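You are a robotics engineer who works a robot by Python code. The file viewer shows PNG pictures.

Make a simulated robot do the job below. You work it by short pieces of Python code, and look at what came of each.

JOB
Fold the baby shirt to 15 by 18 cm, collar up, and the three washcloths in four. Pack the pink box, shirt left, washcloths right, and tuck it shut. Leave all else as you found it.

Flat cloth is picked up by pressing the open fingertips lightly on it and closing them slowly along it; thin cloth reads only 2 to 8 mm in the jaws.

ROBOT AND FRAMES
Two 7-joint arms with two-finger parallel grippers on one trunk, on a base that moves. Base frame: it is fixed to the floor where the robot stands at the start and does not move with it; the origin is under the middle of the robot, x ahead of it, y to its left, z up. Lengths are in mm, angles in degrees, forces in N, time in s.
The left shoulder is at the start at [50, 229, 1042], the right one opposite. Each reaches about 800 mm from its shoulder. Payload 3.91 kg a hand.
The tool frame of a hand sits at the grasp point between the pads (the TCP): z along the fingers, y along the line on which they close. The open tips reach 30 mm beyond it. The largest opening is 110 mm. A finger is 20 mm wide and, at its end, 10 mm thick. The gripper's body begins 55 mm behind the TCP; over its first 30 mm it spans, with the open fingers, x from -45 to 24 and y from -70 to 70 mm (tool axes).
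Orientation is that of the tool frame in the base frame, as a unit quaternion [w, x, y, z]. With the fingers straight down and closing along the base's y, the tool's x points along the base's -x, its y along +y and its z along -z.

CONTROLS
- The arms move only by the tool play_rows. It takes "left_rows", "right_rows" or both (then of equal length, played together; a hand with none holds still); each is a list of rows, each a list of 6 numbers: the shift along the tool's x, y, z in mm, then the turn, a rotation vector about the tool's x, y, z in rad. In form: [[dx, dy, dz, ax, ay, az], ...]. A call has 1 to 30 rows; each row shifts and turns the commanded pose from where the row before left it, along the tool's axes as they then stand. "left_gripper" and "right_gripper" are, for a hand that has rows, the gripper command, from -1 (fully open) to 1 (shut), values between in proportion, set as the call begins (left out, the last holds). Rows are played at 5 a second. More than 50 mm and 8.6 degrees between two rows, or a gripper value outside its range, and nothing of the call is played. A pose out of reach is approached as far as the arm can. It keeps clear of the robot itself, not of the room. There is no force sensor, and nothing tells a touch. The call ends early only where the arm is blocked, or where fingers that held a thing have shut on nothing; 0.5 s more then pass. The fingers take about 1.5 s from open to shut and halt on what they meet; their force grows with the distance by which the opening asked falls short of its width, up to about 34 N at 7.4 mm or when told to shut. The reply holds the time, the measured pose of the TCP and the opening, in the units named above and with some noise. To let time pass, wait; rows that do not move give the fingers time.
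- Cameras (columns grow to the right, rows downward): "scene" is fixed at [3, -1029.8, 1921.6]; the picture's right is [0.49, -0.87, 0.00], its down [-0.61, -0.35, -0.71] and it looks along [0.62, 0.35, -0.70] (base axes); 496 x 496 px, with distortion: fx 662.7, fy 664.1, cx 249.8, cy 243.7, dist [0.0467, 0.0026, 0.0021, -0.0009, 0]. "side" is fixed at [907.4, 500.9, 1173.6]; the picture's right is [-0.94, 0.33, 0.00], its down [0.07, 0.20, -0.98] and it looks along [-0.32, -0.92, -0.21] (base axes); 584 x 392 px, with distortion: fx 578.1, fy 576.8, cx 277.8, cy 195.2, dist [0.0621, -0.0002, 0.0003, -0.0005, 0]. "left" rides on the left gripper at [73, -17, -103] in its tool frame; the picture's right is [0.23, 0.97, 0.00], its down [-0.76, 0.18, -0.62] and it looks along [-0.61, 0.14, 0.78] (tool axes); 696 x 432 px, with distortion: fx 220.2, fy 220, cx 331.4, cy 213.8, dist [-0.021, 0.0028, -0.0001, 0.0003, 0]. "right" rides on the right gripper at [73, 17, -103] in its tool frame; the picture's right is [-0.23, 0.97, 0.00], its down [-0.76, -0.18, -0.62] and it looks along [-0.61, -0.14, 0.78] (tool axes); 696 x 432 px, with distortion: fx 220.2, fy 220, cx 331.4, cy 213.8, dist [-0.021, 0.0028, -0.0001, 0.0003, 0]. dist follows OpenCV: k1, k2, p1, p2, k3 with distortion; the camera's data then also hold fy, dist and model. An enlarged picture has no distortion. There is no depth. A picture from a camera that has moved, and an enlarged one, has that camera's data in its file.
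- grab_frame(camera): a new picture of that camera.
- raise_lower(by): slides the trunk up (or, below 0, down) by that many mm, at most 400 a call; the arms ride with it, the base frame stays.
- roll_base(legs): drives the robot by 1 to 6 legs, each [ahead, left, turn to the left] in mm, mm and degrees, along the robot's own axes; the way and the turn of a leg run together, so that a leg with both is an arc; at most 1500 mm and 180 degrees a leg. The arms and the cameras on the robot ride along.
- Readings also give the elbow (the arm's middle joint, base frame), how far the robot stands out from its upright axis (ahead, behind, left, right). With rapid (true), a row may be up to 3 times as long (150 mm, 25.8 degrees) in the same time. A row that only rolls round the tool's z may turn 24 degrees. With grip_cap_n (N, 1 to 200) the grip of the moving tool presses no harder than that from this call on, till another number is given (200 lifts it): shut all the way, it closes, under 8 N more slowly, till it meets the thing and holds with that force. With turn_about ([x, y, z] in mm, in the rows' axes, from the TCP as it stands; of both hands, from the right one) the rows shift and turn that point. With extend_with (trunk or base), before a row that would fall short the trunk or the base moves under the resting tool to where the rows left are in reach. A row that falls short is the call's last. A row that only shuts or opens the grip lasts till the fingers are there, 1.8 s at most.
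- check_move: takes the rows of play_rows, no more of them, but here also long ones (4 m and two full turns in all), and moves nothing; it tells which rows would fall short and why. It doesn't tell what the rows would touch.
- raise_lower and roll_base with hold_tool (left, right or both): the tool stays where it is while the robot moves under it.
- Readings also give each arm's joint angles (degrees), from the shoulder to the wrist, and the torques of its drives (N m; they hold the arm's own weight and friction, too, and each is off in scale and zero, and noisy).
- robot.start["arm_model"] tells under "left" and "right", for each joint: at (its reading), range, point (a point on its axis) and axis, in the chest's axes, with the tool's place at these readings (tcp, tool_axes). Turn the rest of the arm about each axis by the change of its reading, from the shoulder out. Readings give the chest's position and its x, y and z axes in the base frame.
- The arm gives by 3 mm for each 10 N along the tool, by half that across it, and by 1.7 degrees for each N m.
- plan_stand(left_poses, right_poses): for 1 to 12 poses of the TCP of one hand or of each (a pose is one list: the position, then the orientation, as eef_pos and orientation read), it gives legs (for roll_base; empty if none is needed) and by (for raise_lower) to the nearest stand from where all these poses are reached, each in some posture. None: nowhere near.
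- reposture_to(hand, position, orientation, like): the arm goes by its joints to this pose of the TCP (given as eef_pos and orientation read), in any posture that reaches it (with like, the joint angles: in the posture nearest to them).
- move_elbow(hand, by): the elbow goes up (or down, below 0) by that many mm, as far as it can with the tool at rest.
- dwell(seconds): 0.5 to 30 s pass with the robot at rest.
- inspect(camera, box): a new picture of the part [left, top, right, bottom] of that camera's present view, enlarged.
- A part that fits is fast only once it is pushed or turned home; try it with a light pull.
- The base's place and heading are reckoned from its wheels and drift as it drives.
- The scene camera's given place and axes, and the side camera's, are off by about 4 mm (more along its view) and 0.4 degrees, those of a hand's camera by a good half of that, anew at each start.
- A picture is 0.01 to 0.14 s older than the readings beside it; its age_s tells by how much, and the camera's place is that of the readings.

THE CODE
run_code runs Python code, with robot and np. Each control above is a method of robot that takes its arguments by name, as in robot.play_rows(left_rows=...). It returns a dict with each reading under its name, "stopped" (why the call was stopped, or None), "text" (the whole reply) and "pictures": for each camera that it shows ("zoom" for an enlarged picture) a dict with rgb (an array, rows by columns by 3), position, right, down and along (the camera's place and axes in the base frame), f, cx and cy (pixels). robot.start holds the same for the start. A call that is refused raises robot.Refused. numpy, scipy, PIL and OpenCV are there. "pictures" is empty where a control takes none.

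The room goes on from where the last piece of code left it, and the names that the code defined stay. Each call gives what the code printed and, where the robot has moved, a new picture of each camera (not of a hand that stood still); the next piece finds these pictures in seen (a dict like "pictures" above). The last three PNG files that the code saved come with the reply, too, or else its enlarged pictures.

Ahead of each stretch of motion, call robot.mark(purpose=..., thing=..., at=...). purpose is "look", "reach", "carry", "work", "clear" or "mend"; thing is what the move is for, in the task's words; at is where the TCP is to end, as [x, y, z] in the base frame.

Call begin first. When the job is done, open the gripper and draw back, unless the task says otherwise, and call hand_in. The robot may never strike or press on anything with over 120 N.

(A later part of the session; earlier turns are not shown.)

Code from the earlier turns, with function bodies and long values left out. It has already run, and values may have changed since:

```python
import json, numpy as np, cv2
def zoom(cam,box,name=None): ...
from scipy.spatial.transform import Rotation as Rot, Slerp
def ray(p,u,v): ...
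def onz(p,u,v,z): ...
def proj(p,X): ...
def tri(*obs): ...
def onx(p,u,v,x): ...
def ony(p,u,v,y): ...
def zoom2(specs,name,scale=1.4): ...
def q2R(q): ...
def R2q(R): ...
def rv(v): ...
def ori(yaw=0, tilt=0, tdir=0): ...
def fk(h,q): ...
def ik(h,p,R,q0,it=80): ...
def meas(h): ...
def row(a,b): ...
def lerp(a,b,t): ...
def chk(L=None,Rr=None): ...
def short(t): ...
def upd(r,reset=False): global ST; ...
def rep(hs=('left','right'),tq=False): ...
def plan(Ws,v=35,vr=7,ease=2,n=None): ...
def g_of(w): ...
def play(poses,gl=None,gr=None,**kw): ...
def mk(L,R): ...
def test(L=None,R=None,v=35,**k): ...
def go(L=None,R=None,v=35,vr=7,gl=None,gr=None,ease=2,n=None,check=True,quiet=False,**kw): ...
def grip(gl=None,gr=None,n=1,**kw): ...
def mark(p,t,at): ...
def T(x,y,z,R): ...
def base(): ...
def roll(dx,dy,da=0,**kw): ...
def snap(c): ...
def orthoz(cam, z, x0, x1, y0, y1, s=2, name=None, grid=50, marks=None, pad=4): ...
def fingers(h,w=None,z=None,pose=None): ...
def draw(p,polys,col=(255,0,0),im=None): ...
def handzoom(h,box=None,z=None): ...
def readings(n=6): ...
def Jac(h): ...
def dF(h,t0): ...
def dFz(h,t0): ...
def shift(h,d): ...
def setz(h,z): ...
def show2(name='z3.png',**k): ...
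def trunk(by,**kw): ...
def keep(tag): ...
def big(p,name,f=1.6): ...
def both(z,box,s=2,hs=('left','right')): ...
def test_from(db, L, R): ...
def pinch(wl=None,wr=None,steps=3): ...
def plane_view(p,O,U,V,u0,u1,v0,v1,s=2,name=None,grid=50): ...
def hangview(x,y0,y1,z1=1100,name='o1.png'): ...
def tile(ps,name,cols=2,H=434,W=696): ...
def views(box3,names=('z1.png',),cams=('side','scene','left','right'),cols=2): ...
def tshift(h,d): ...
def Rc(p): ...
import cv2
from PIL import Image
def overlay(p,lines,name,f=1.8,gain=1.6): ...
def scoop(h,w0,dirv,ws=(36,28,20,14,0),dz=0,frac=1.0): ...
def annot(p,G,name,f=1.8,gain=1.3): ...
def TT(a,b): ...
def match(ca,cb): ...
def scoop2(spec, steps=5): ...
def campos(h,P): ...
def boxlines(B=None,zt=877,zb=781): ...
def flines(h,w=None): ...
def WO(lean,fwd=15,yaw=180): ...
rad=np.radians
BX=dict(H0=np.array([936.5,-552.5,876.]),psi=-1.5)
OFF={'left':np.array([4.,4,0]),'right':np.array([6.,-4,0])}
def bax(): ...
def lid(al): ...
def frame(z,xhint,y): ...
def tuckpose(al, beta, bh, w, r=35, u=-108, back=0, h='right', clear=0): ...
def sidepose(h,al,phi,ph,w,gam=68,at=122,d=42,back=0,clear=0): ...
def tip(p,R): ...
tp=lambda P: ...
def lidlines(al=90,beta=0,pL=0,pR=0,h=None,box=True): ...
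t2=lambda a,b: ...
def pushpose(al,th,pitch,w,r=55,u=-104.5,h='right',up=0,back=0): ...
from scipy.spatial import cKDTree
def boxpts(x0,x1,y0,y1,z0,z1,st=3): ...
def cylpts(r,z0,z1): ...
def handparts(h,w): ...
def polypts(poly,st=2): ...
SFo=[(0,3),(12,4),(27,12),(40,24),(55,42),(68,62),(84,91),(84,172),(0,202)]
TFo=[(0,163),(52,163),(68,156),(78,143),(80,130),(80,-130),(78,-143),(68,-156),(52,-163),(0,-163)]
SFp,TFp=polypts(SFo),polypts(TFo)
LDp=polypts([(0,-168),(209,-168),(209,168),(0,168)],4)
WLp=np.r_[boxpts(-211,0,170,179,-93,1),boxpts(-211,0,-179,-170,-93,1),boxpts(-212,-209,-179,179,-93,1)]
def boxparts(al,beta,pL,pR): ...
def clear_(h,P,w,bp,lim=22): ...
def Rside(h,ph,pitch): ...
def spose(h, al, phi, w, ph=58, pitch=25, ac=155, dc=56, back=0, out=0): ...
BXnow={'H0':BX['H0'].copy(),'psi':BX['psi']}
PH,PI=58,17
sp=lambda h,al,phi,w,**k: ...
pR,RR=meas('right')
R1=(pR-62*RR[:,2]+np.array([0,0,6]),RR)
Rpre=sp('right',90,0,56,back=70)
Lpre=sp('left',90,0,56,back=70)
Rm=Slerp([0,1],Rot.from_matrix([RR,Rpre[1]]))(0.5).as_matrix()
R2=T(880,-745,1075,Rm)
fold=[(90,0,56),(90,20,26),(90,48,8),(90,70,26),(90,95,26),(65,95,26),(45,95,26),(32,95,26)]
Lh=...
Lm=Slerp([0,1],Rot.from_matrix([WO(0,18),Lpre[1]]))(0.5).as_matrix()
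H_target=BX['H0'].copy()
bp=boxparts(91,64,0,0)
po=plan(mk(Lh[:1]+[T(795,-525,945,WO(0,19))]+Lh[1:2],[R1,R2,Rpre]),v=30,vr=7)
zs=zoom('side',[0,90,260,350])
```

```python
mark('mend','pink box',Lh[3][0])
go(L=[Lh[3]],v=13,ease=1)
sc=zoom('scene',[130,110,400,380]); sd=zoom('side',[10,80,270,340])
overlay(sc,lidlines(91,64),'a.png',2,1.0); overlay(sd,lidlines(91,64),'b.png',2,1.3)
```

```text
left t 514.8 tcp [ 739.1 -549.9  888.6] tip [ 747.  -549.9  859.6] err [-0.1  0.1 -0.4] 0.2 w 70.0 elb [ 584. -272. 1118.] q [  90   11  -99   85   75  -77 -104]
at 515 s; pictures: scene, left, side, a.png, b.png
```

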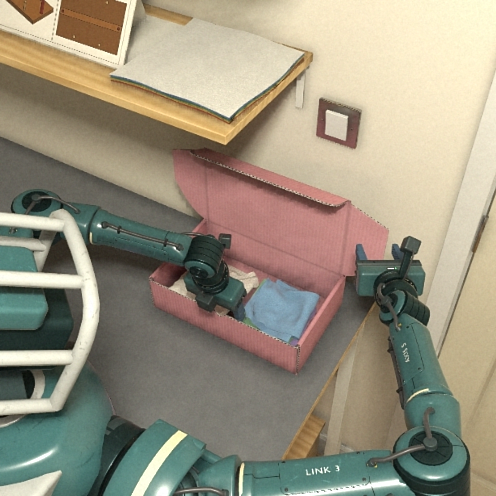

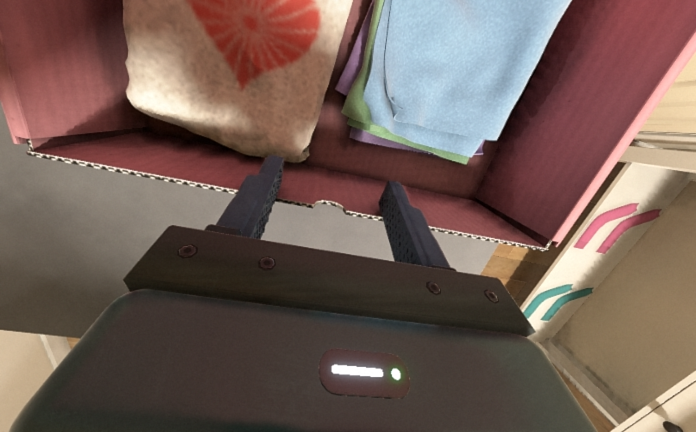

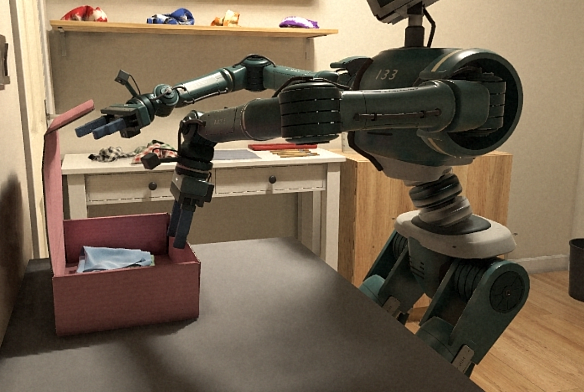

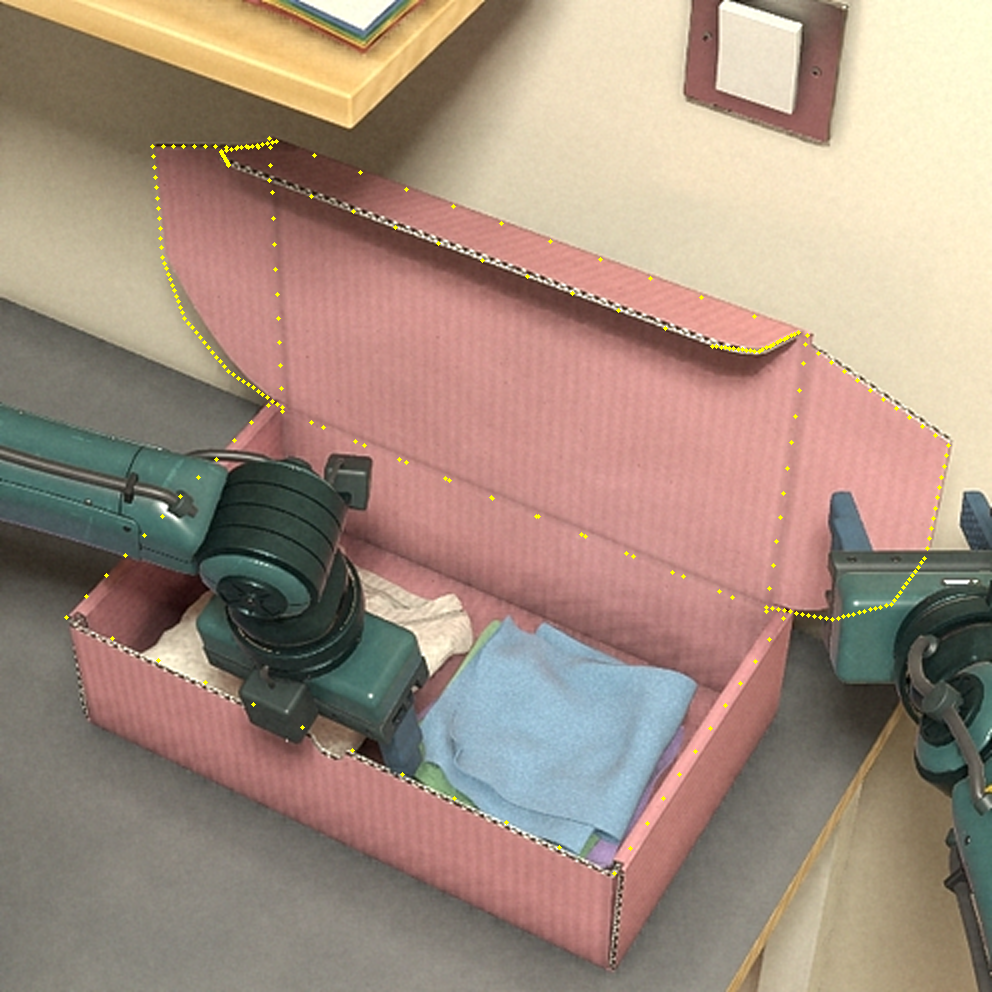

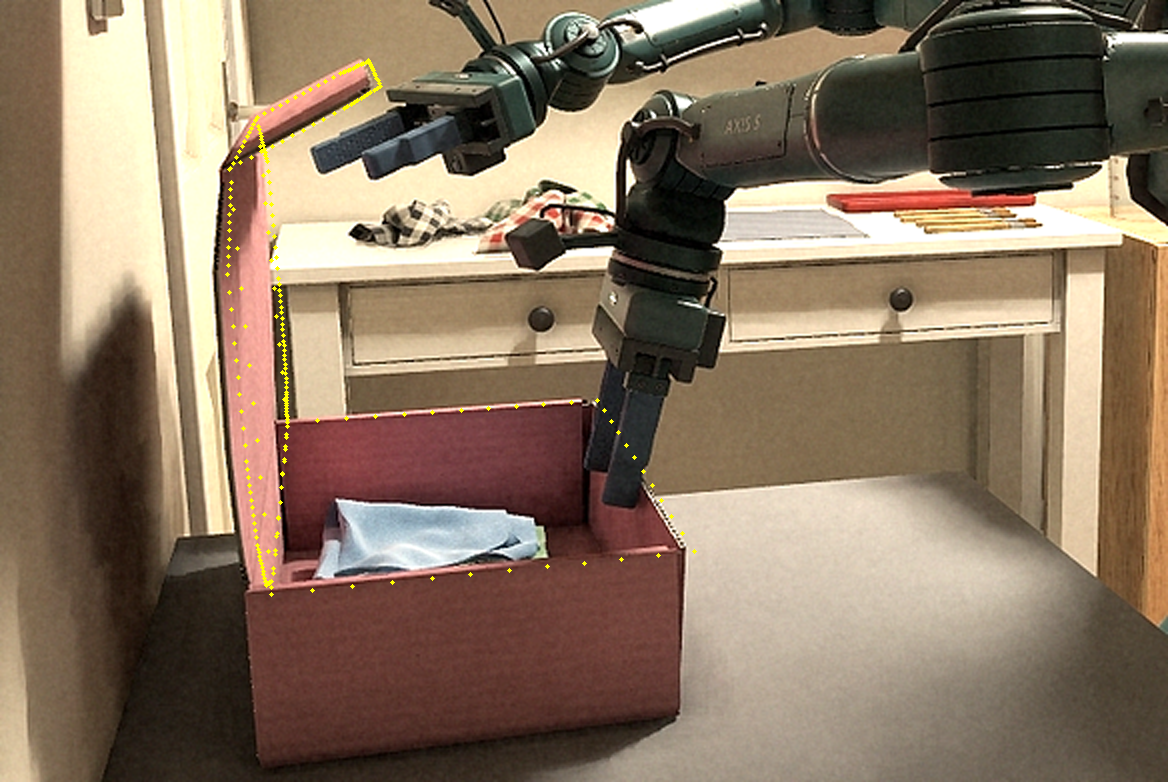

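```python
t2=lambda a,b:tri((sc,a[0]/2,a[1]/2),(sd,b[0]/2,b[1]/2))
BL_=t2((268,404),(247,590))[0]; BR_=t2((793,614),(277,421))[0]
print(BL_,BR_,'KL',t2((273,142),(224,166)),'KR',t2((811,334),(254,118)))
print('flapL top corner',t2((153,146),(216,268)))
BX['H0']=np.array([938.,-553,876]); BX['psi']=-2.0
Lpre=sp('left',90.5,0,56,back=70)
Lm=Slerp([0,1],Rot.from_matrix([WO(0,18),Lpre[1]]))(0.5).as_matrix()
path=[T(756,-550,880,WO(0,15)),T(762,-530,920,WO(0,20)),T(800,-385,995,Lm),Lpre]
bp=boxparts(91,64,0,0)
po=plan(mk(path,None),v=35,vr=7)
for P in po['left']: print(clear_('left',P,66,bp,lim=30),end=' ')
```

```text
[ 945.3 -373.5  876.9] [ 937.9 -736.   876.6] KL (array([ 943.1, -388.1, 1085.1]), [1.9, 1.9]) KR (array([ 937.8, -722.8, 1084.6]), [0.2, 0.2])
flapL top corner (array([ 945.5, -300.5, 1049.4]), [2.6, 2.6])
{'f+/walls': 10.9, 'f-/walls': 8.3, 'xmax': 816} {'f+/walls': 26.1, 'f-/walls': 24.4, 'xmax': 815} {'xmax': 810} {'xmax': 805} {'xmax': 800} {'xmax': 797} {'xmax': 808} {'xmax': 821} {'xmax': 840} {'xmax': 863} {'xmax': 890} {'xmax': 913} {'xmax': 926}
at 515 s; pictures: none, as the robot has not moved
```

```python
BX['H0']=np.array([940.5,-554.6,876]); BX['psi']=-1.1
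Lpre=sp('left',90,0,56,back=70); path[-1]=Lpre
mark('reach','left side flap of the pink box',sp('left',90,0,56)[0])
go(L=path,v=[18,30,38,38],vr=7,gl=56)
pl_=snap('left'); pr_=snap('right')
overlay(pl_,lidlines(90,64,h='left')+flines('left'),'a.png',2,1.0); overlay(pr_,lidlines(90,64,h='right')+flines('right'),'b.png',2,1.0)
```

```text
left t 518.9 tcp [ 876.4 -285.1 1051.1] tip [ 900.4 -300.9 1042.4] err [-0.  -0.5 -0.6] 0.3 w 56.0 elb [ 465.  -90. 1224.] q [ 123   48 -143   88   63   12 -132]
at 519 s; pictures: scene, left, side, a.png, b.png
```

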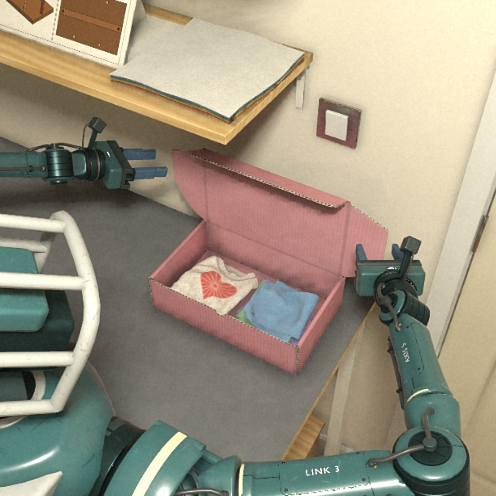

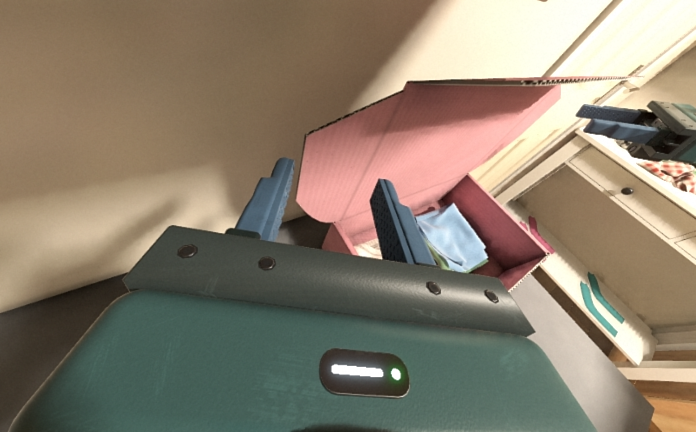

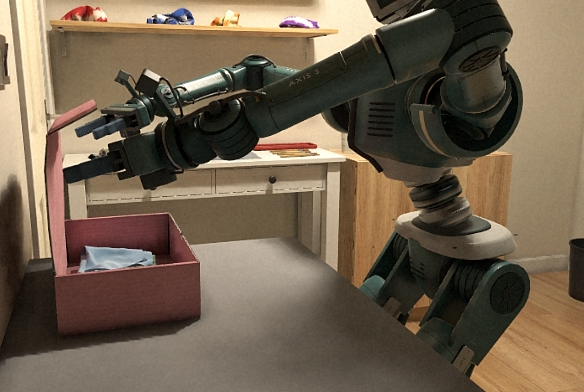

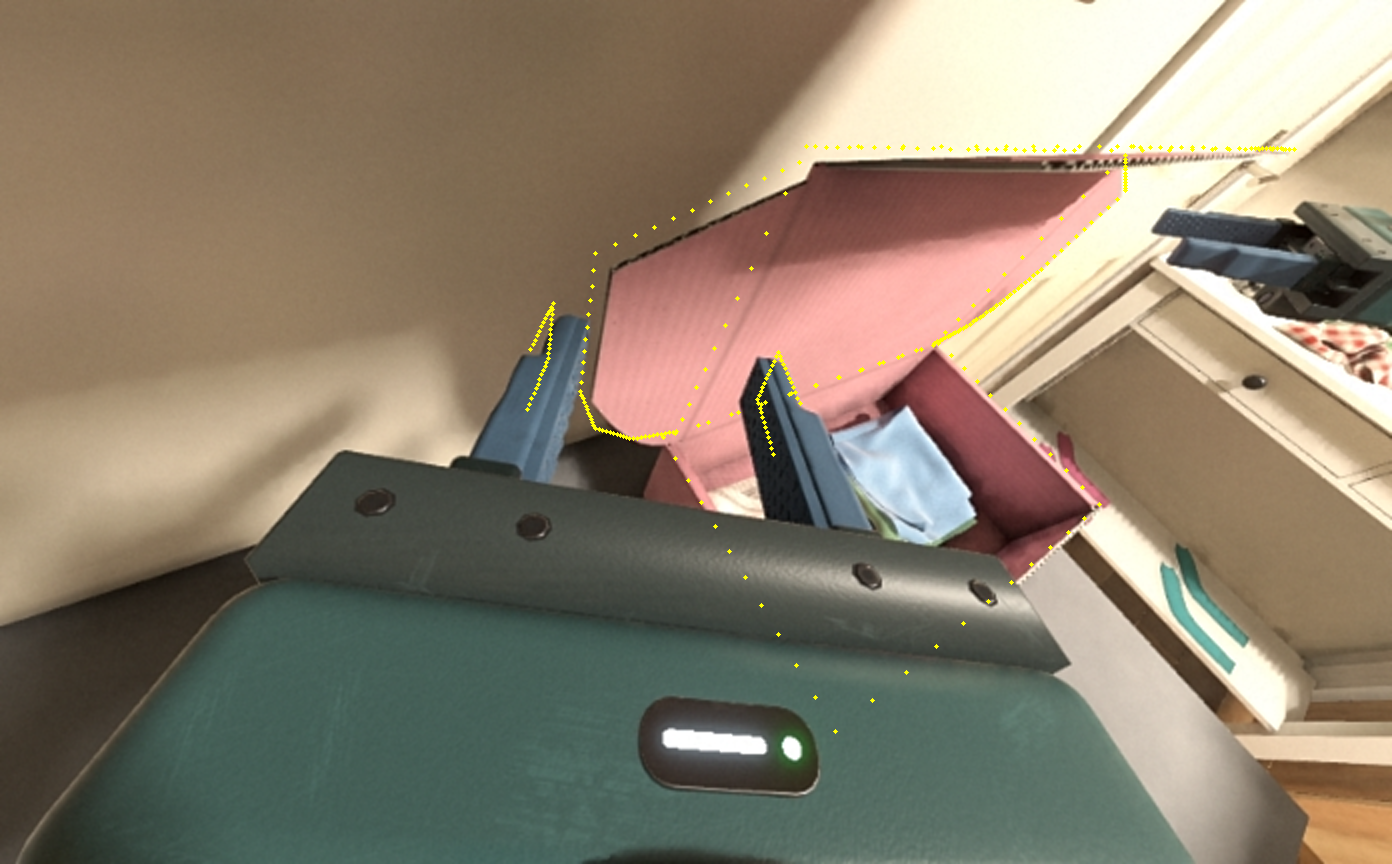

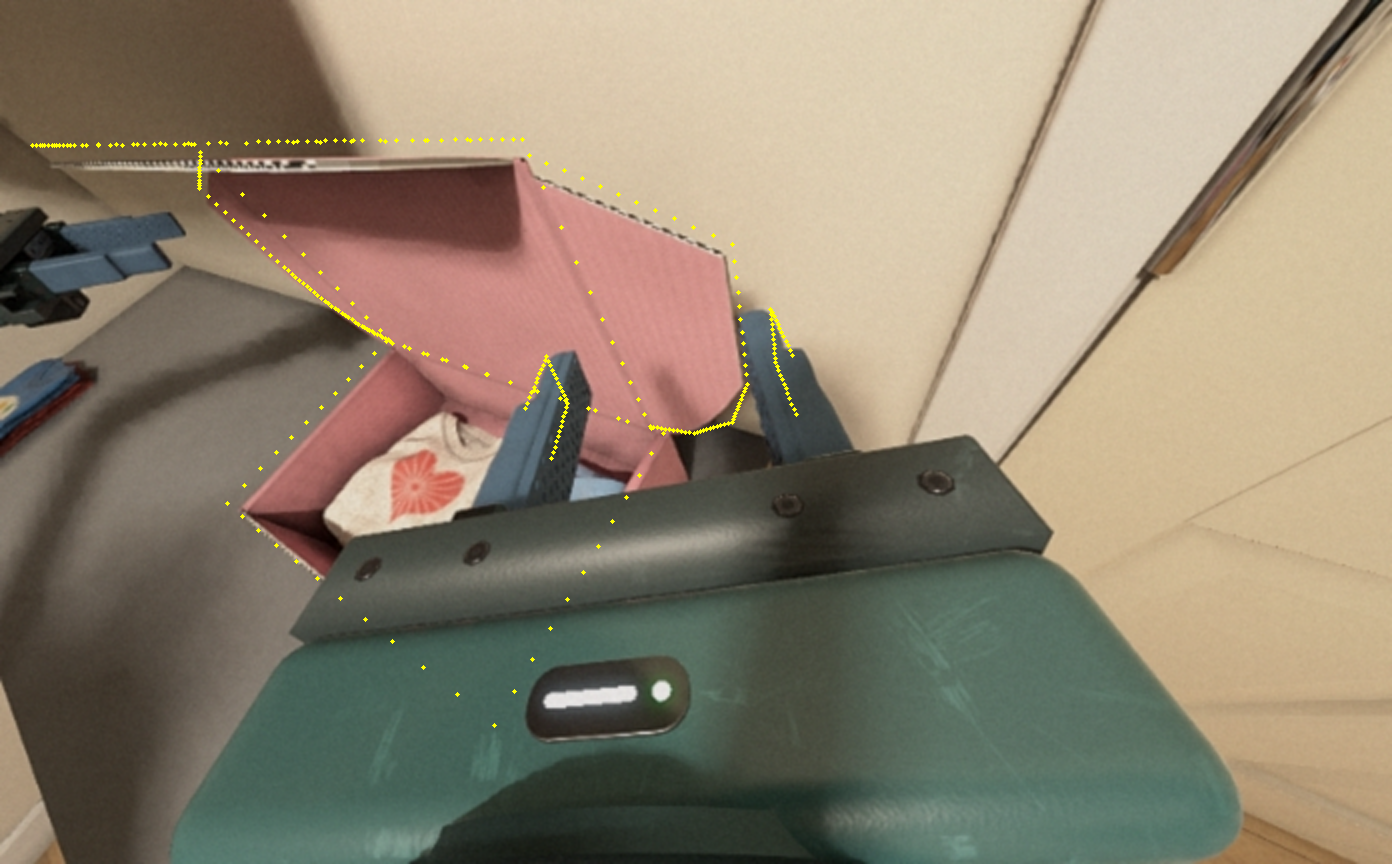

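```python
from scipy.optimize import least_squares
ex,ey,ez=bax(); H=BX['H0']
def fitoff(p,obs):
    X=np.array([o[0] for o in obs]); uv=np.array([o[1] for o in obs])/2; c=np.array(p['position'],float)
    def res(v):
        Y=(X+v[:3]-c)@Rot.from_rotvec(v[3:]).as_matrix().T+c
        return np.r_[(proj(p,Y)-uv).ravel(), v[3:]/np.radians(0.5)*1.0]
    s=least_squares(res,np.zeros(6)); return s.x[:3].round(1),np.degrees(s.x[3:]).round(2),s.fun[:-3].round(1)
B=lambda u,z,x=0:H+u*ey+z*ez+x*ex
print('L',fitoff(pl_,[(B(168,210),(814,164)),(B(252,172),(611,269)),(B(252,91),(592,401)),(B(-171,0),(934,350)),(B(-175,0,-209),(1098,508))]))
print('R',fitoff(pr_,[(B(-168,210),(524,159)),(B(-252,172),(726,255)),(B(-252,91),(745,385)),(B(176,0,-210),(243,511)),(B(171,0),(392,351)),(B(-180,0),(668,432))]))
z1=zoom('scene',[115,125,215,225]); z2=zoom('scene',[330,200,430,300]); z3=zoom('side',[30,105,150,195])
def ov(p,lines,f=1.5,gain=1.2):
    overlay(p,lines,'tmp.png',f,gain); return np.array(Image.open('tmp.png'))
A=ov(z1,lidlines(90,64)+flines('left')); B_=ov(z2,lidlines(90,64)+flines('right'))
import os; os.remove('tmp.png')
Image.fromarray(np.hstack([A,B_])).save('a.png')
overlay(z3,lidlines(90,64)+flines('left')+flines('right'),'b.png',2,1.4)
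```

```text
L (array([-0.6, -0.3, -4. ]), array([0.11, 0.4 , 0.28]), array([ 0.2, -0.4, -0.2,  1. , -0.1, -1. ,  0.6,  0.1, -0.4,  0.2]))
R (array([10.6, -1.9, -5.5]), array([-0.42, -0.71,  0.82]), array([ 0.3, -0.8,  0.3,  0.8, -0.6, -0.8, -0.6,  0. ,  1.6, -0.6, -0.9,
        1.4]))
at 519 s; pictures: a.png, b.png
```

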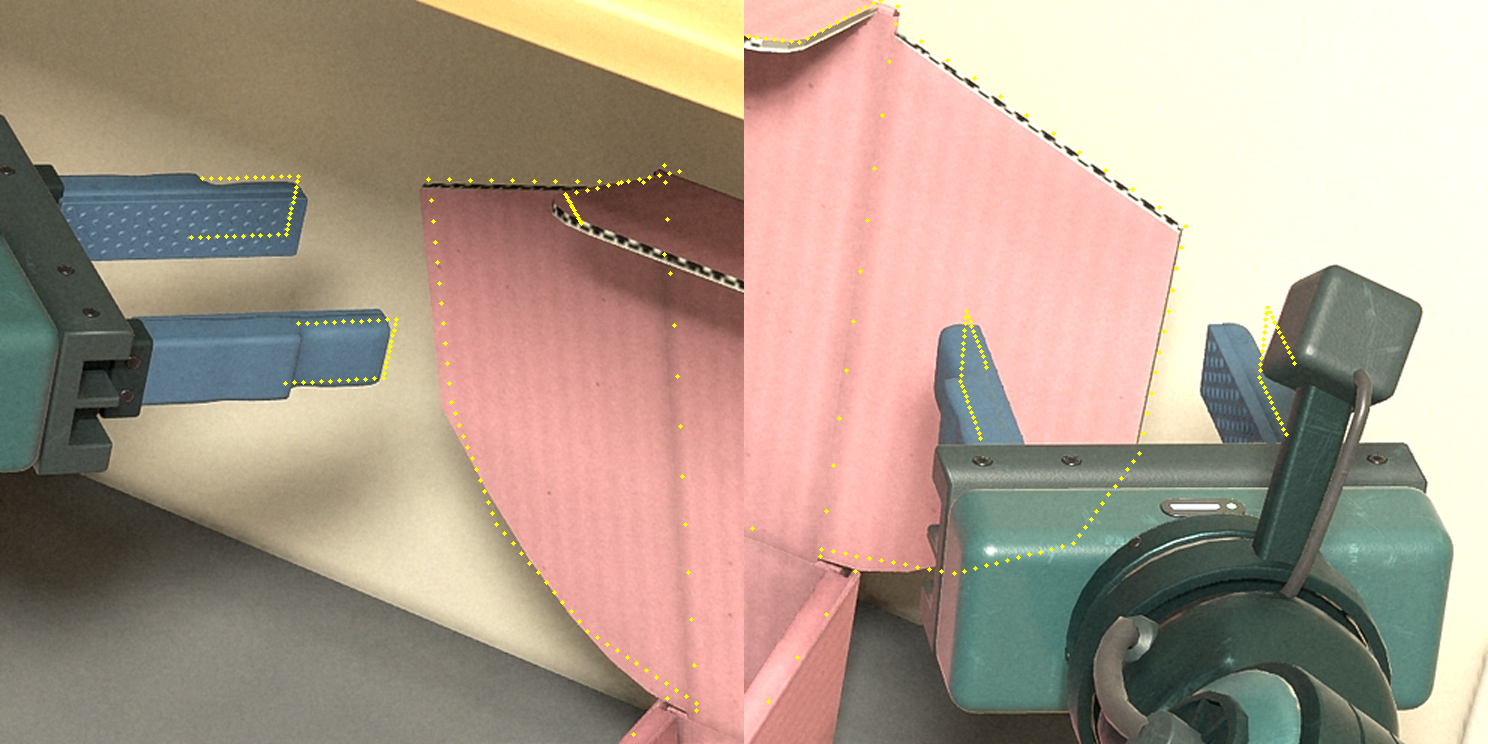

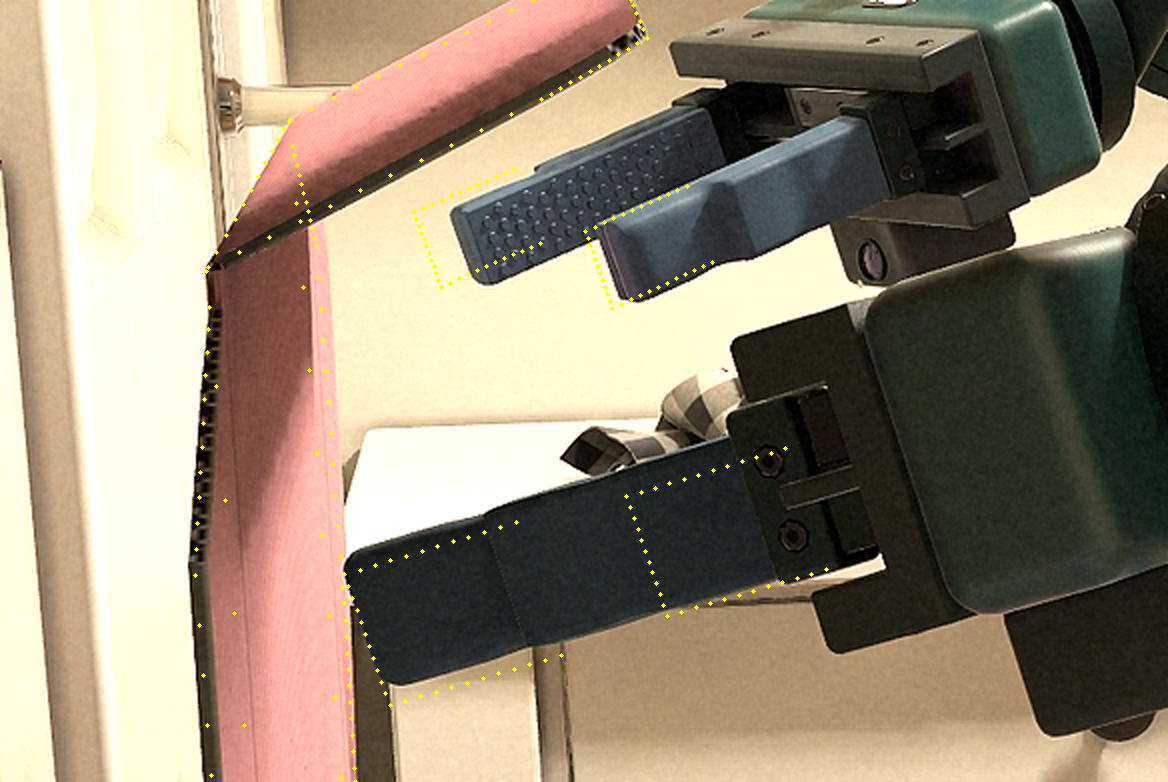

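```python
OFF['left']=np.array([0,.5,-3.5]); OFF['right']=np.array([9.,-2,-2])
mark('reach','side flaps of the pink box',sp('left',90,0,62,out=8)[0])
go(L=[sp('left',90,0,62,out=8,back=35),sp('left',90,0,62,out=8)],R=[sp('right',90,0,62,out=8,back=35),sp('right',90,0,62,out=8)],v=18,gl=62,gr=62)
z1=zoom('left',[220,70,460,260]); z2=zoom('right',[220,70,460,260])
Image.fromarray(np.hstack([z1['rgb'],z2['rgb']])).save('a.png')
```

```text
left t 520.6 tcp [ 931.1 -320.8 1026.9] tip [ 955.1 -336.6 1018.2] err [-0.1 -0.3 -0.8] 0.3 w 62.0 elb [ 515. -129. 1192.] q [ 110   39 -134   73   56   12 -124] 
right t 520.6 tcp [ 931.6 -789.1 1026.7] tip [ 956.2 -774.4 1017.9] err [ 0.3  0.6 -2.5] 0.1 w 61.8 elb [ 501. -990. 1138.] q [  96   48 -108   74  -40    8  -44]
at 521 s; pictures: scene, right, left, side, a.png
```

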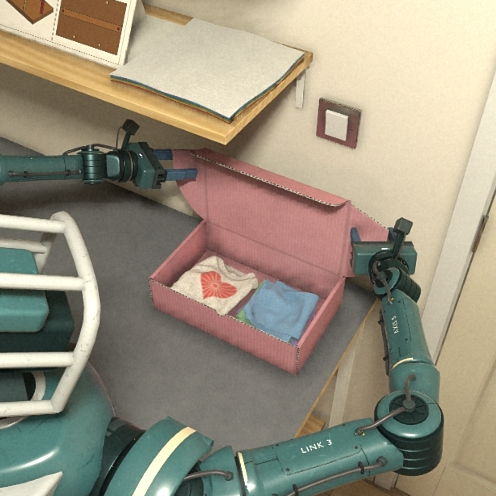

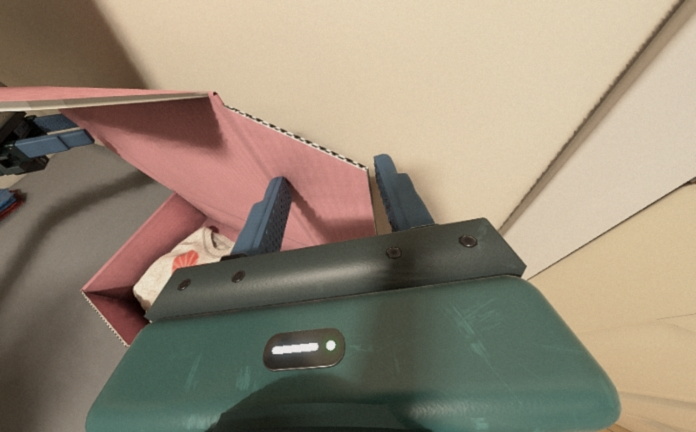

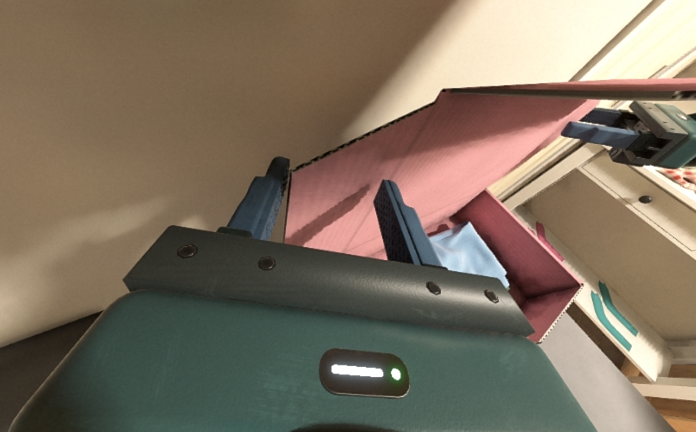

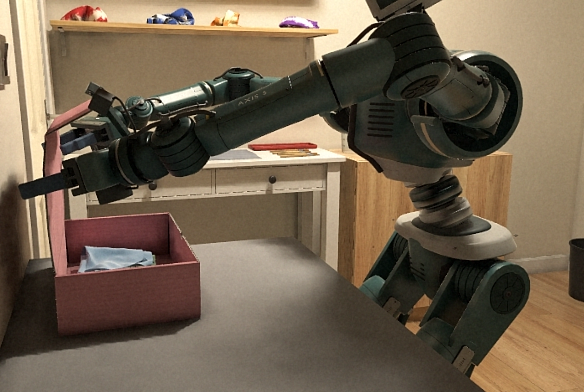

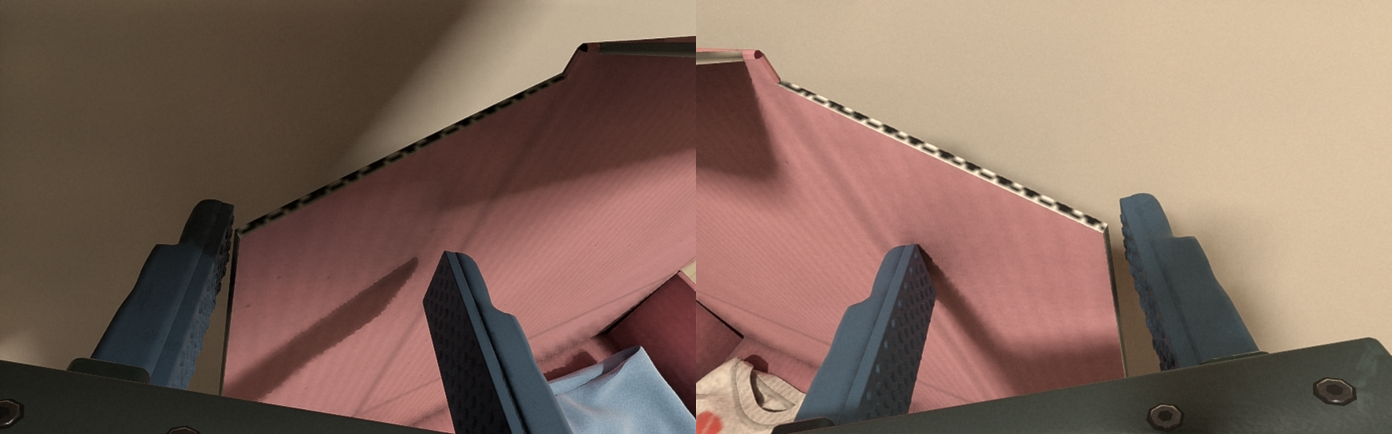

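```python
print(z1['rgb'].shape)
for h,z,s,uv in(('left',z1,1,[(238,233),(585,45),(566,76)]),('right',z2,-1,[(1107-696,228),(759-696,52),(780-696,82)])):
    X=[H+OFF[h]+s*251*ey+172*ez,H+OFF[h]+s*168*ey+210*ez,H+OFF[h]+s*168*ey+202*ez]
    print(h,proj(z,np.array(X)).round(0).tolist())
    p,R_=meas(h)
    for x,q in zip(X,uv):
        o,r_=ray(z,*q); y=o+r_*((x-o)@r_); print('  miss',(y-x).round(1),'tool',(R_.T@(y-p)).round(1))
z3=zoom('side',[0,110,120,220]); overlay(z3,lidlines(90,64)+flines('left'),'b.png',2,1.4)
```

```text
(434, 696, 3)
left [[249.0, 232.0], [596.0, 44.0], [574.0, 77.0]]
  miss [ 0.7  2.2 -0.4] tool [ 17.  -24.8  -3.6]
  miss [ 1.6  1.2 -1. ] tool [65.8 45.9 29.2]
  miss [ 1.5  1.1 -0.5] tool [58.7 46.  31.4]
right [[407.0, 235.0], [54.0, 44.0], [76.0, 78.0]]
  miss [ 1.3 -0.5  1. ] tool [20.1 23.7 -3.4]
  miss [ 0.3 -0.9 -1.9] tool [ 66.3 -46.9  27.2]
  miss [ 0.6 -1.  -1.4] tool [ 59.2 -46.7  29.6]
at 521 s; pictures: b.png
```

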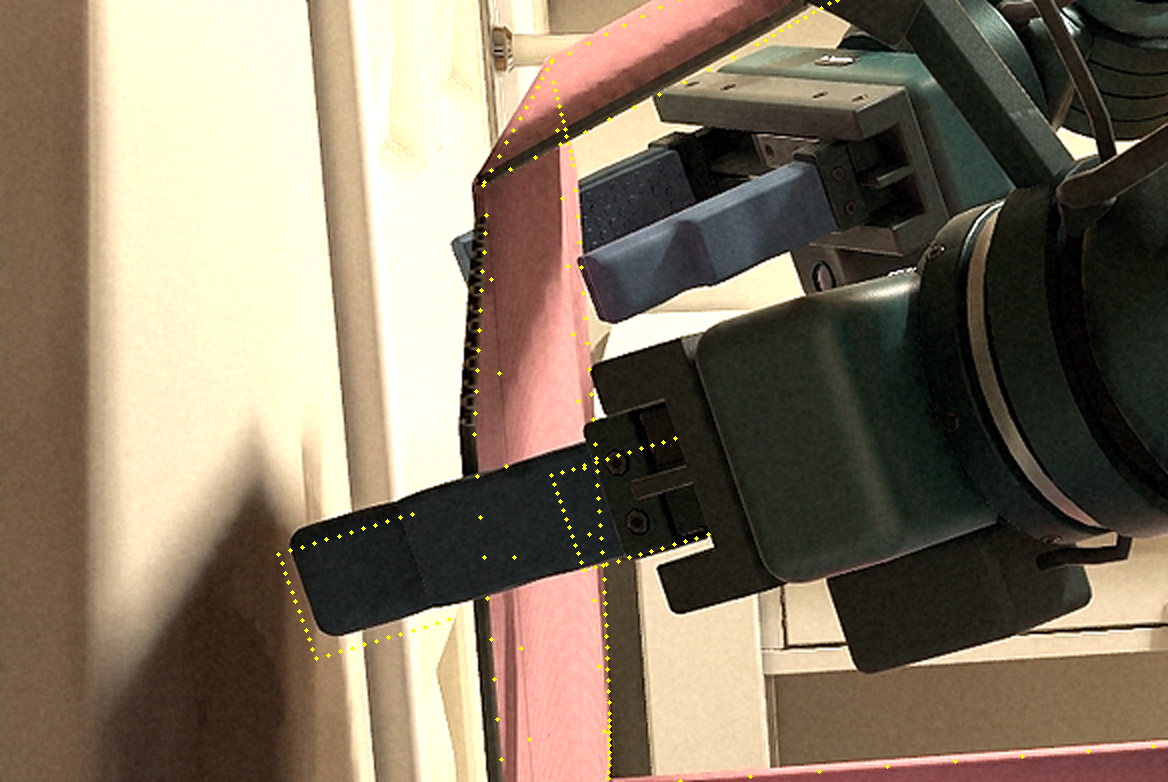

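```python
OFF['left']=np.array([2,2,-4.]); OFF['right']=np.array([9.5,-2.5,-1])
seq=[(5,46),(13,34),(21,27),(30,27),(39,27),(48,27),(56,27),(62,27)]
po={h:[sp(h,90,p,w) for p,w in seq] for h in('left','right')}
print([tp(x).round(0) for x in po['left']])
mark('work','side flaps of the pink box',sp('left',90,95,27)[0])
try: play(po,gl=27,gr=27)
except RuntimeError as e: print(e)
rep()
sc=zoom('scene',[130,110,400,380]); sd=zoom('side',[10,80,270,340])
overlay(sc,lidlines(90,64,62,62),'a.png',2,1.0); overlay(sd,lidlines(90,64,62,62),'b.png',2,1.3)
```

```text
[array([ 950., -335., 1018.]), array([ 942., -331., 1018.]), array([ 932., -331., 1018.]), array([ 920., -336., 1018.]), array([ 909., -343., 1018.]), array([ 899., -352., 1018.]), array([ 891., -361., 1018.]), array([ 888., -367., 1018.])]
STOPPED: stopped in row 8 (right hand): the held thing left the tool; the commanded pose is now the measured one
t: 522.4
left_eef_pos: [867.3, -343.5, 1025.6]
left_orientation: [0.171, 0.77, -0.23, 0.57]
left_grip_width: 27.3
left_joint angles: [96.0, 53.9, -105.3, 93.8, 52.6, -8.3, -138.3]
left_joint torques: [13.0, -1.84, 7.53, 0.79, -0.24, 1.25, 0.03]
left_elbow: [473.1, -75.0, 1136.1]
right_eef_pos: [867.9, -761.9, 1028.2]
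right_orientation: [-0.158, 0.775, 0.212, 0.573]
right_grip_width: 27.1
right_joint angles: [115.1, 50.5, -132.5, 95.0, -36.3, -7.8, -37.0]
right_joint torques: [13.78, -3.17, 7.06, -0.67, -0.23, -0.58, -0.05]
right_elbow: [475.1, -1002.0, 1196.9]
left joints allow a turn about th
stopped
left t 522.4 tcp [ 867.3 -343.5 1025.6] tip [ 891.3 -359.3 1016.8] err [0. 0. 0.] 0.0 w 27.3 elb [ 473.  -75. 1136.] q [  96   54 -105   94   53   -8 -138] 
right t 522.4 tcp [ 867.9 -761.9 1028.2] tip [ 892.6 -747.2 1019.4] err [0. 0. 0.] 0.0 w 27.1 elb [  475. -1002.  1197.] q [ 115   50 -132   95  -36   -8  -37]
at 522 s; pictures: scene, right, left, side, a.png, b.png
```

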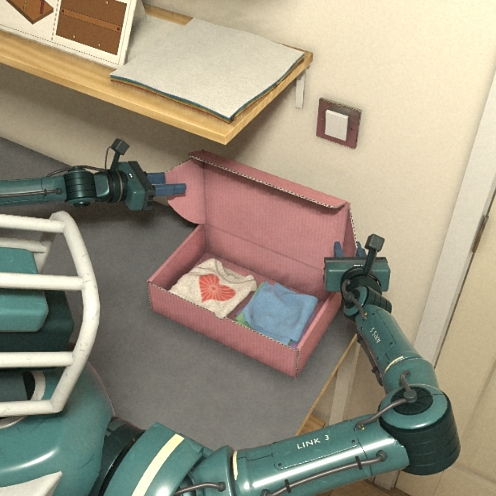

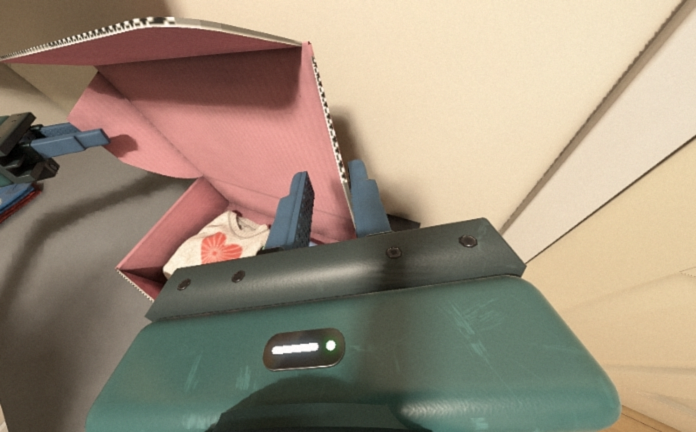

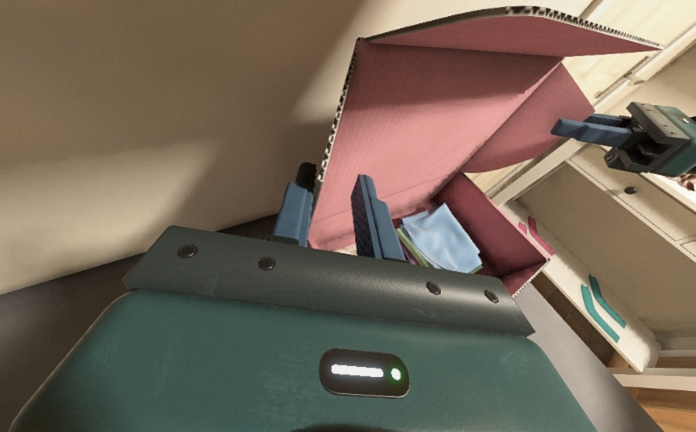

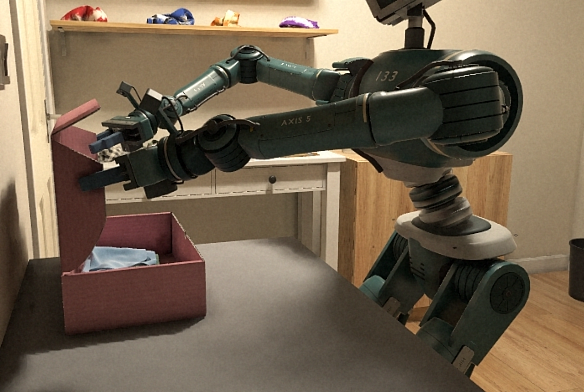

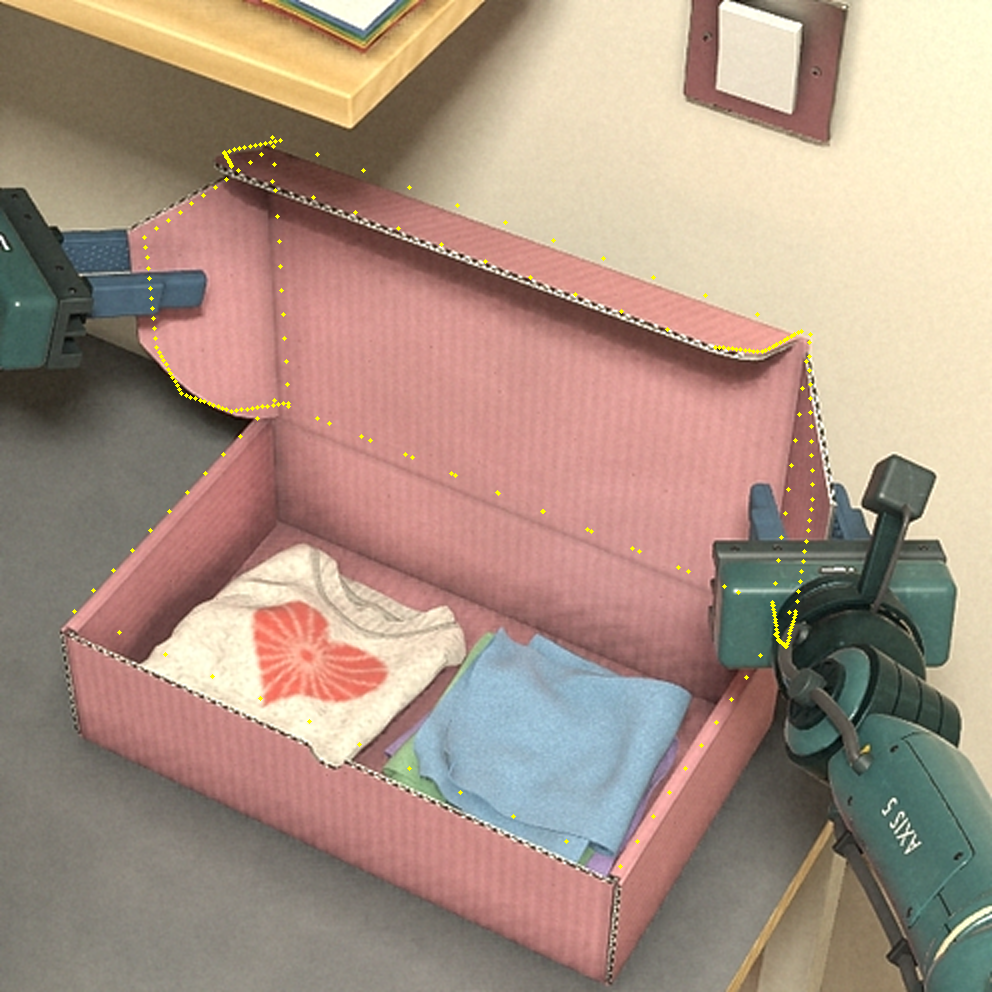

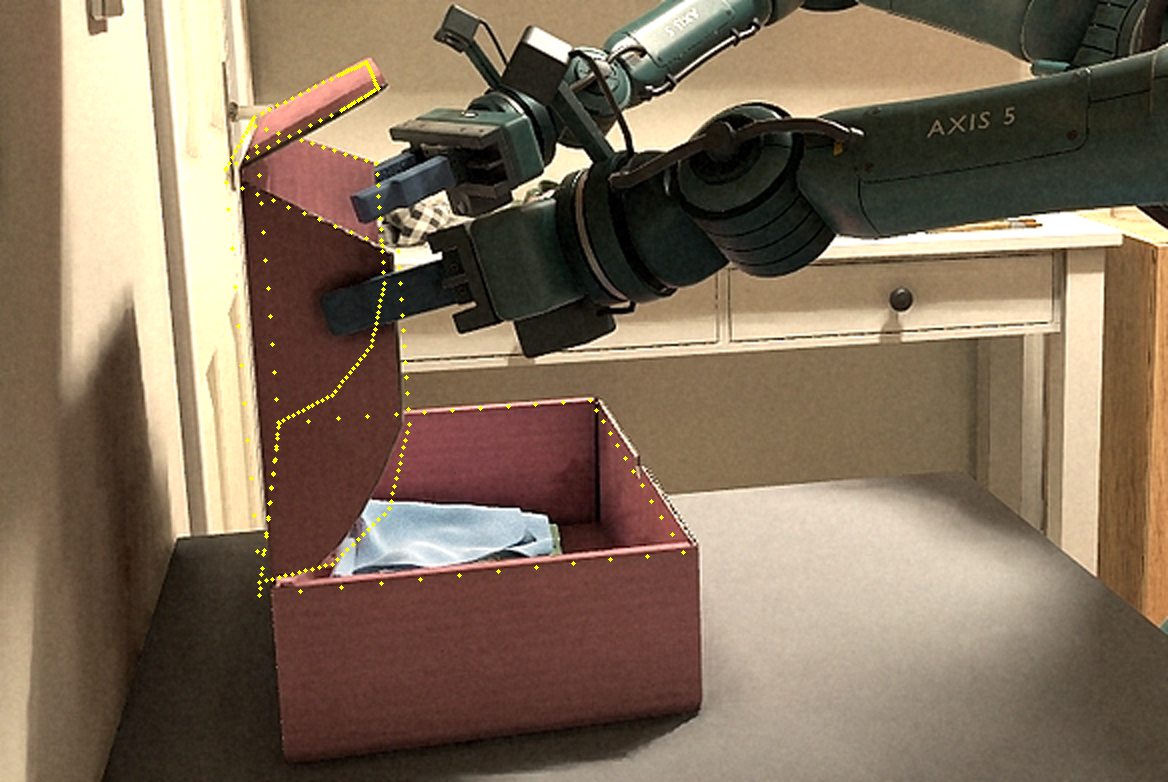

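```python
def bpts(v):
    Hx,Hy,psi,al,beta,pL,pR=v; c,s=np.cos(rad(psi)),np.sin(rad(psi))
    ex,ey,ez=np.array([c,s,0]),np.array([-s,c,0]),np.array([0,0,1.]); H=np.array([Hx,Hy,876.])
    a,n=-np.cos(rad(al))*ex+np.sin(rad(al))*ez, np.sin(rad(al))*ex+np.cos(rad(al))*ez
    t=np.cos(rad(beta))*a-np.sin(rad(beta))*n; o={}
    for sg,k,p in((1,'L',pL),(-1,'R',pR)):
        o['F'+k]=H+sg*180*ey-212*ex+ez; o['B'+k]=H+sg*180*ey+ex+ez; o['F'+k+'b']=o['F'+k]-94*ez; o['B'+k+'b']=o['B'+k]-94*ez
        o['K'+k]=H+sg*167*ey+209*a; o['T'+k]=H+sg*140*ey+209*a+80*t
        f=sg*np.cos(rad(p))*ey-np.sin(rad(p))*n
        o['S'+k+'t']=H+sg*167*ey+172*a+84*f; o['S'+k+'b']=H+sg*167*ey+91*a+84*f
    return o
def fitbox(obs,x0):
    x0=np.array(x0,float)
    def res(v):
        o=bpts(v); return np.r_[np.concatenate([(proj(p,o[k][None])[0]-np.array(uv)/f) for p,f,d in obs for k,uv in d.items()]),(v-x0)*0.02]
    s=least_squares(res,x0); print('Hx,Hy,psi,al,beta,pL,pR',s.x.round(1),'rms',np.sqrt((s.fun[:-7]**2).mean()).round(2)); return s.x
vs=fitbox([(sc,2,{'FL':(61,630),'FR':(621,878),'BL':(256,419),'FLb':(80,737),'KR':(809,340),'SLt':(130,228),'SLb':(140,340)}),
           (sd,2,{'BL':(273,583),'FL':(698,543),'FR':(598,398),'KL':(242,167),'SLt':(393,251),'SLb':(400,428),'SRt':(375,162)})],[931,-554,-1,91,64,52,52])
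z1=zoom('left',[220,30,460,260]); z2=zoom('right',[220,30,460,260])
Image.fromarray(np.hstack([z1['rgb'],z2['rgb']])).save('a.png')
```

```text
Hx,Hy,psi,al,beta,pL,pR [ 931.7 -555.8   -0.3   90.8   64.    48.3   57.1] rms 2.29
at 522 s; pictures: a.png
```

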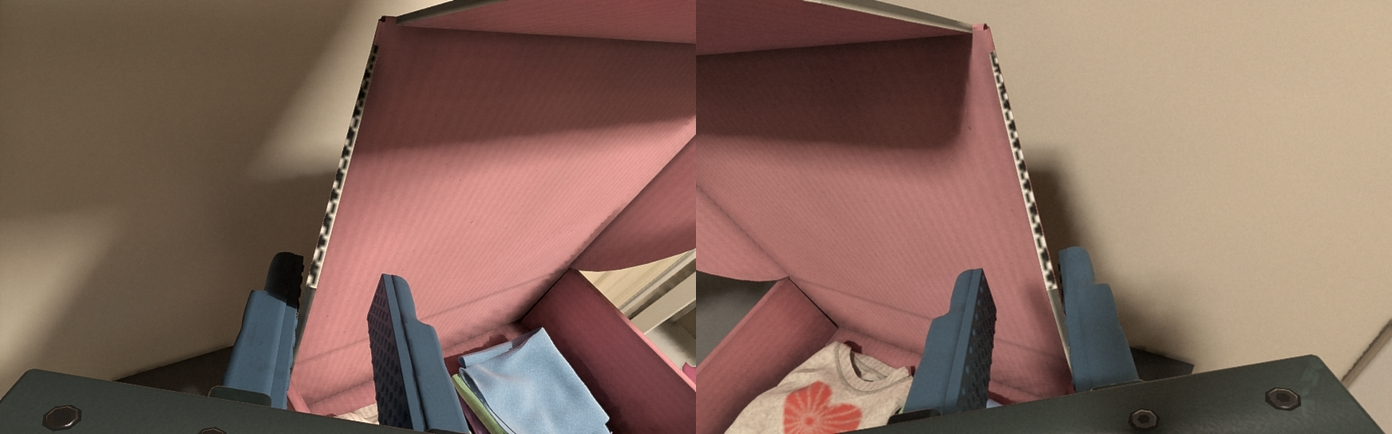

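```python
BX['H0']=np.array([931.5,-555.2,876]); BX['psi']=-0.5
ex,ey,ez=bax(); a,n=lid(90.8)
for h,s in(('left',1),('right',-1)):
    P=meas(h); R_,zh,g=Rside(h,PH,PI); C=tp(P)+10*P[1][:,0]+27.2/2*g-OFF[h]-(BX['H0']+s*167*ey)
    print(h,'a',(C@a).round(1),'out',(s*C@ey).round(1),'fwd',(-C@n).round(1),'d',np.hypot(C@ey,C@n).round(1),'ang',np.degrees(np.arctan2(-C@n,s*C@ey)).round(1))
sp=lambda h,al,phi,w,**k:spose(h,al,phi,w,ph=PH,pitch=PI,ac=155,dc=48,**k)
for h in('left','right'): print(tp(sp(h,90.8,50,27)).round(1),tp(meas(h)).round(1))
for al,phi,w in((90,96,32),(65,96,32),(45,96,32),(36,96,32),(30,96,32),(27,96,32)):
    print(al,clear_('left',sp('left',al,phi,w),w,boxparts(al,64,phi,phi)))
```

```text
left a 153.9 out 36.5 fwd 36.4 d 51.6 ang 44.9
right a 153.5 out 33.0 fwd 39.2 d 51.2 ang 49.9
[ 894.9 -359.7 1018.3] [ 891.3 -359.3 1016.8]
[ 899.  -750.5 1021.3] [ 892.6 -747.2 1019.4]
90 {'f+/sL': 7.2, 'f-/sL': 0.0, 'xmax': 890}
65 {'f+/sL': 5.4, 'f-/sL': 0.0, 'xmax': 829}
45 {'f+/sL': 6.9, 'f-/sL': 0.0, 'body/tuck': 20.7, 'xmax': 795}
36 {'f+/tuck': 17.6, 'f+/sL': 9.0, 'f-/sL': -0.0, 'body/tuck': 15.3, 'xmax': 785}
30 {'f+/tuck': 10.1, 'f+/sL': 10.7, 'f-/walls': 15.9, 'f-/sL': 0.0, 'body/tuck': 14.7, 'xmax': 780}
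27 {'f+/tuck': 6.6, 'f+/walls': 14.6, 'f+/sL': 11.3, 'f-/walls': 7.6, 'f-/sL': 0.0, 'body/tuck': 14.7, 'xmax': 778}
at 522 s; pictures: none, as the robot has not moved
```

```python
sp=lambda h,al,phi,w,**k:spose(h,al,phi,w,ph=PH,pitch=PI,ac=155,dc=51,**k)
seq=[(90.5,62),(90,74),(89,86),(87,96)]
go(L=[sp('left',al,p,32) for al,p in seq],R=[sp('right',al,p,32) for al,p in seq],v=9,gl=32,gr=32,ease=1)
sc=zoom('scene',[130,110,400,380]); sd=zoom('side',[10,80,270,340])
overlay(sc,lidlines(87,64,96,96),'a.png',2,1.0); overlay(sd,lidlines(87,64,96,96),'b.png',2,1.3)
```

```text
left t 524.2 tcp [ 840.9 -385.4 1023.6] tip [ 865.2 -400.6 1014.9] err [0.2 0.6 0.3] 0.5 w 32.7 elb [ 475.  -77. 1100.] q [  84   53  -90  102   36  -21 -128] 
right t 524.2 tcp [ 845.  -724.4 1026.5] tip [ 869.5 -709.5 1017.7] err [-0.3 -1.2  0.2] 0.3 w 32.5 elb [ 481. -987. 1219.] q [ 120   46 -138  102  -28  -16  -41]
at 524 s; pictures: scene, right, left, side, a.png, b.png
```

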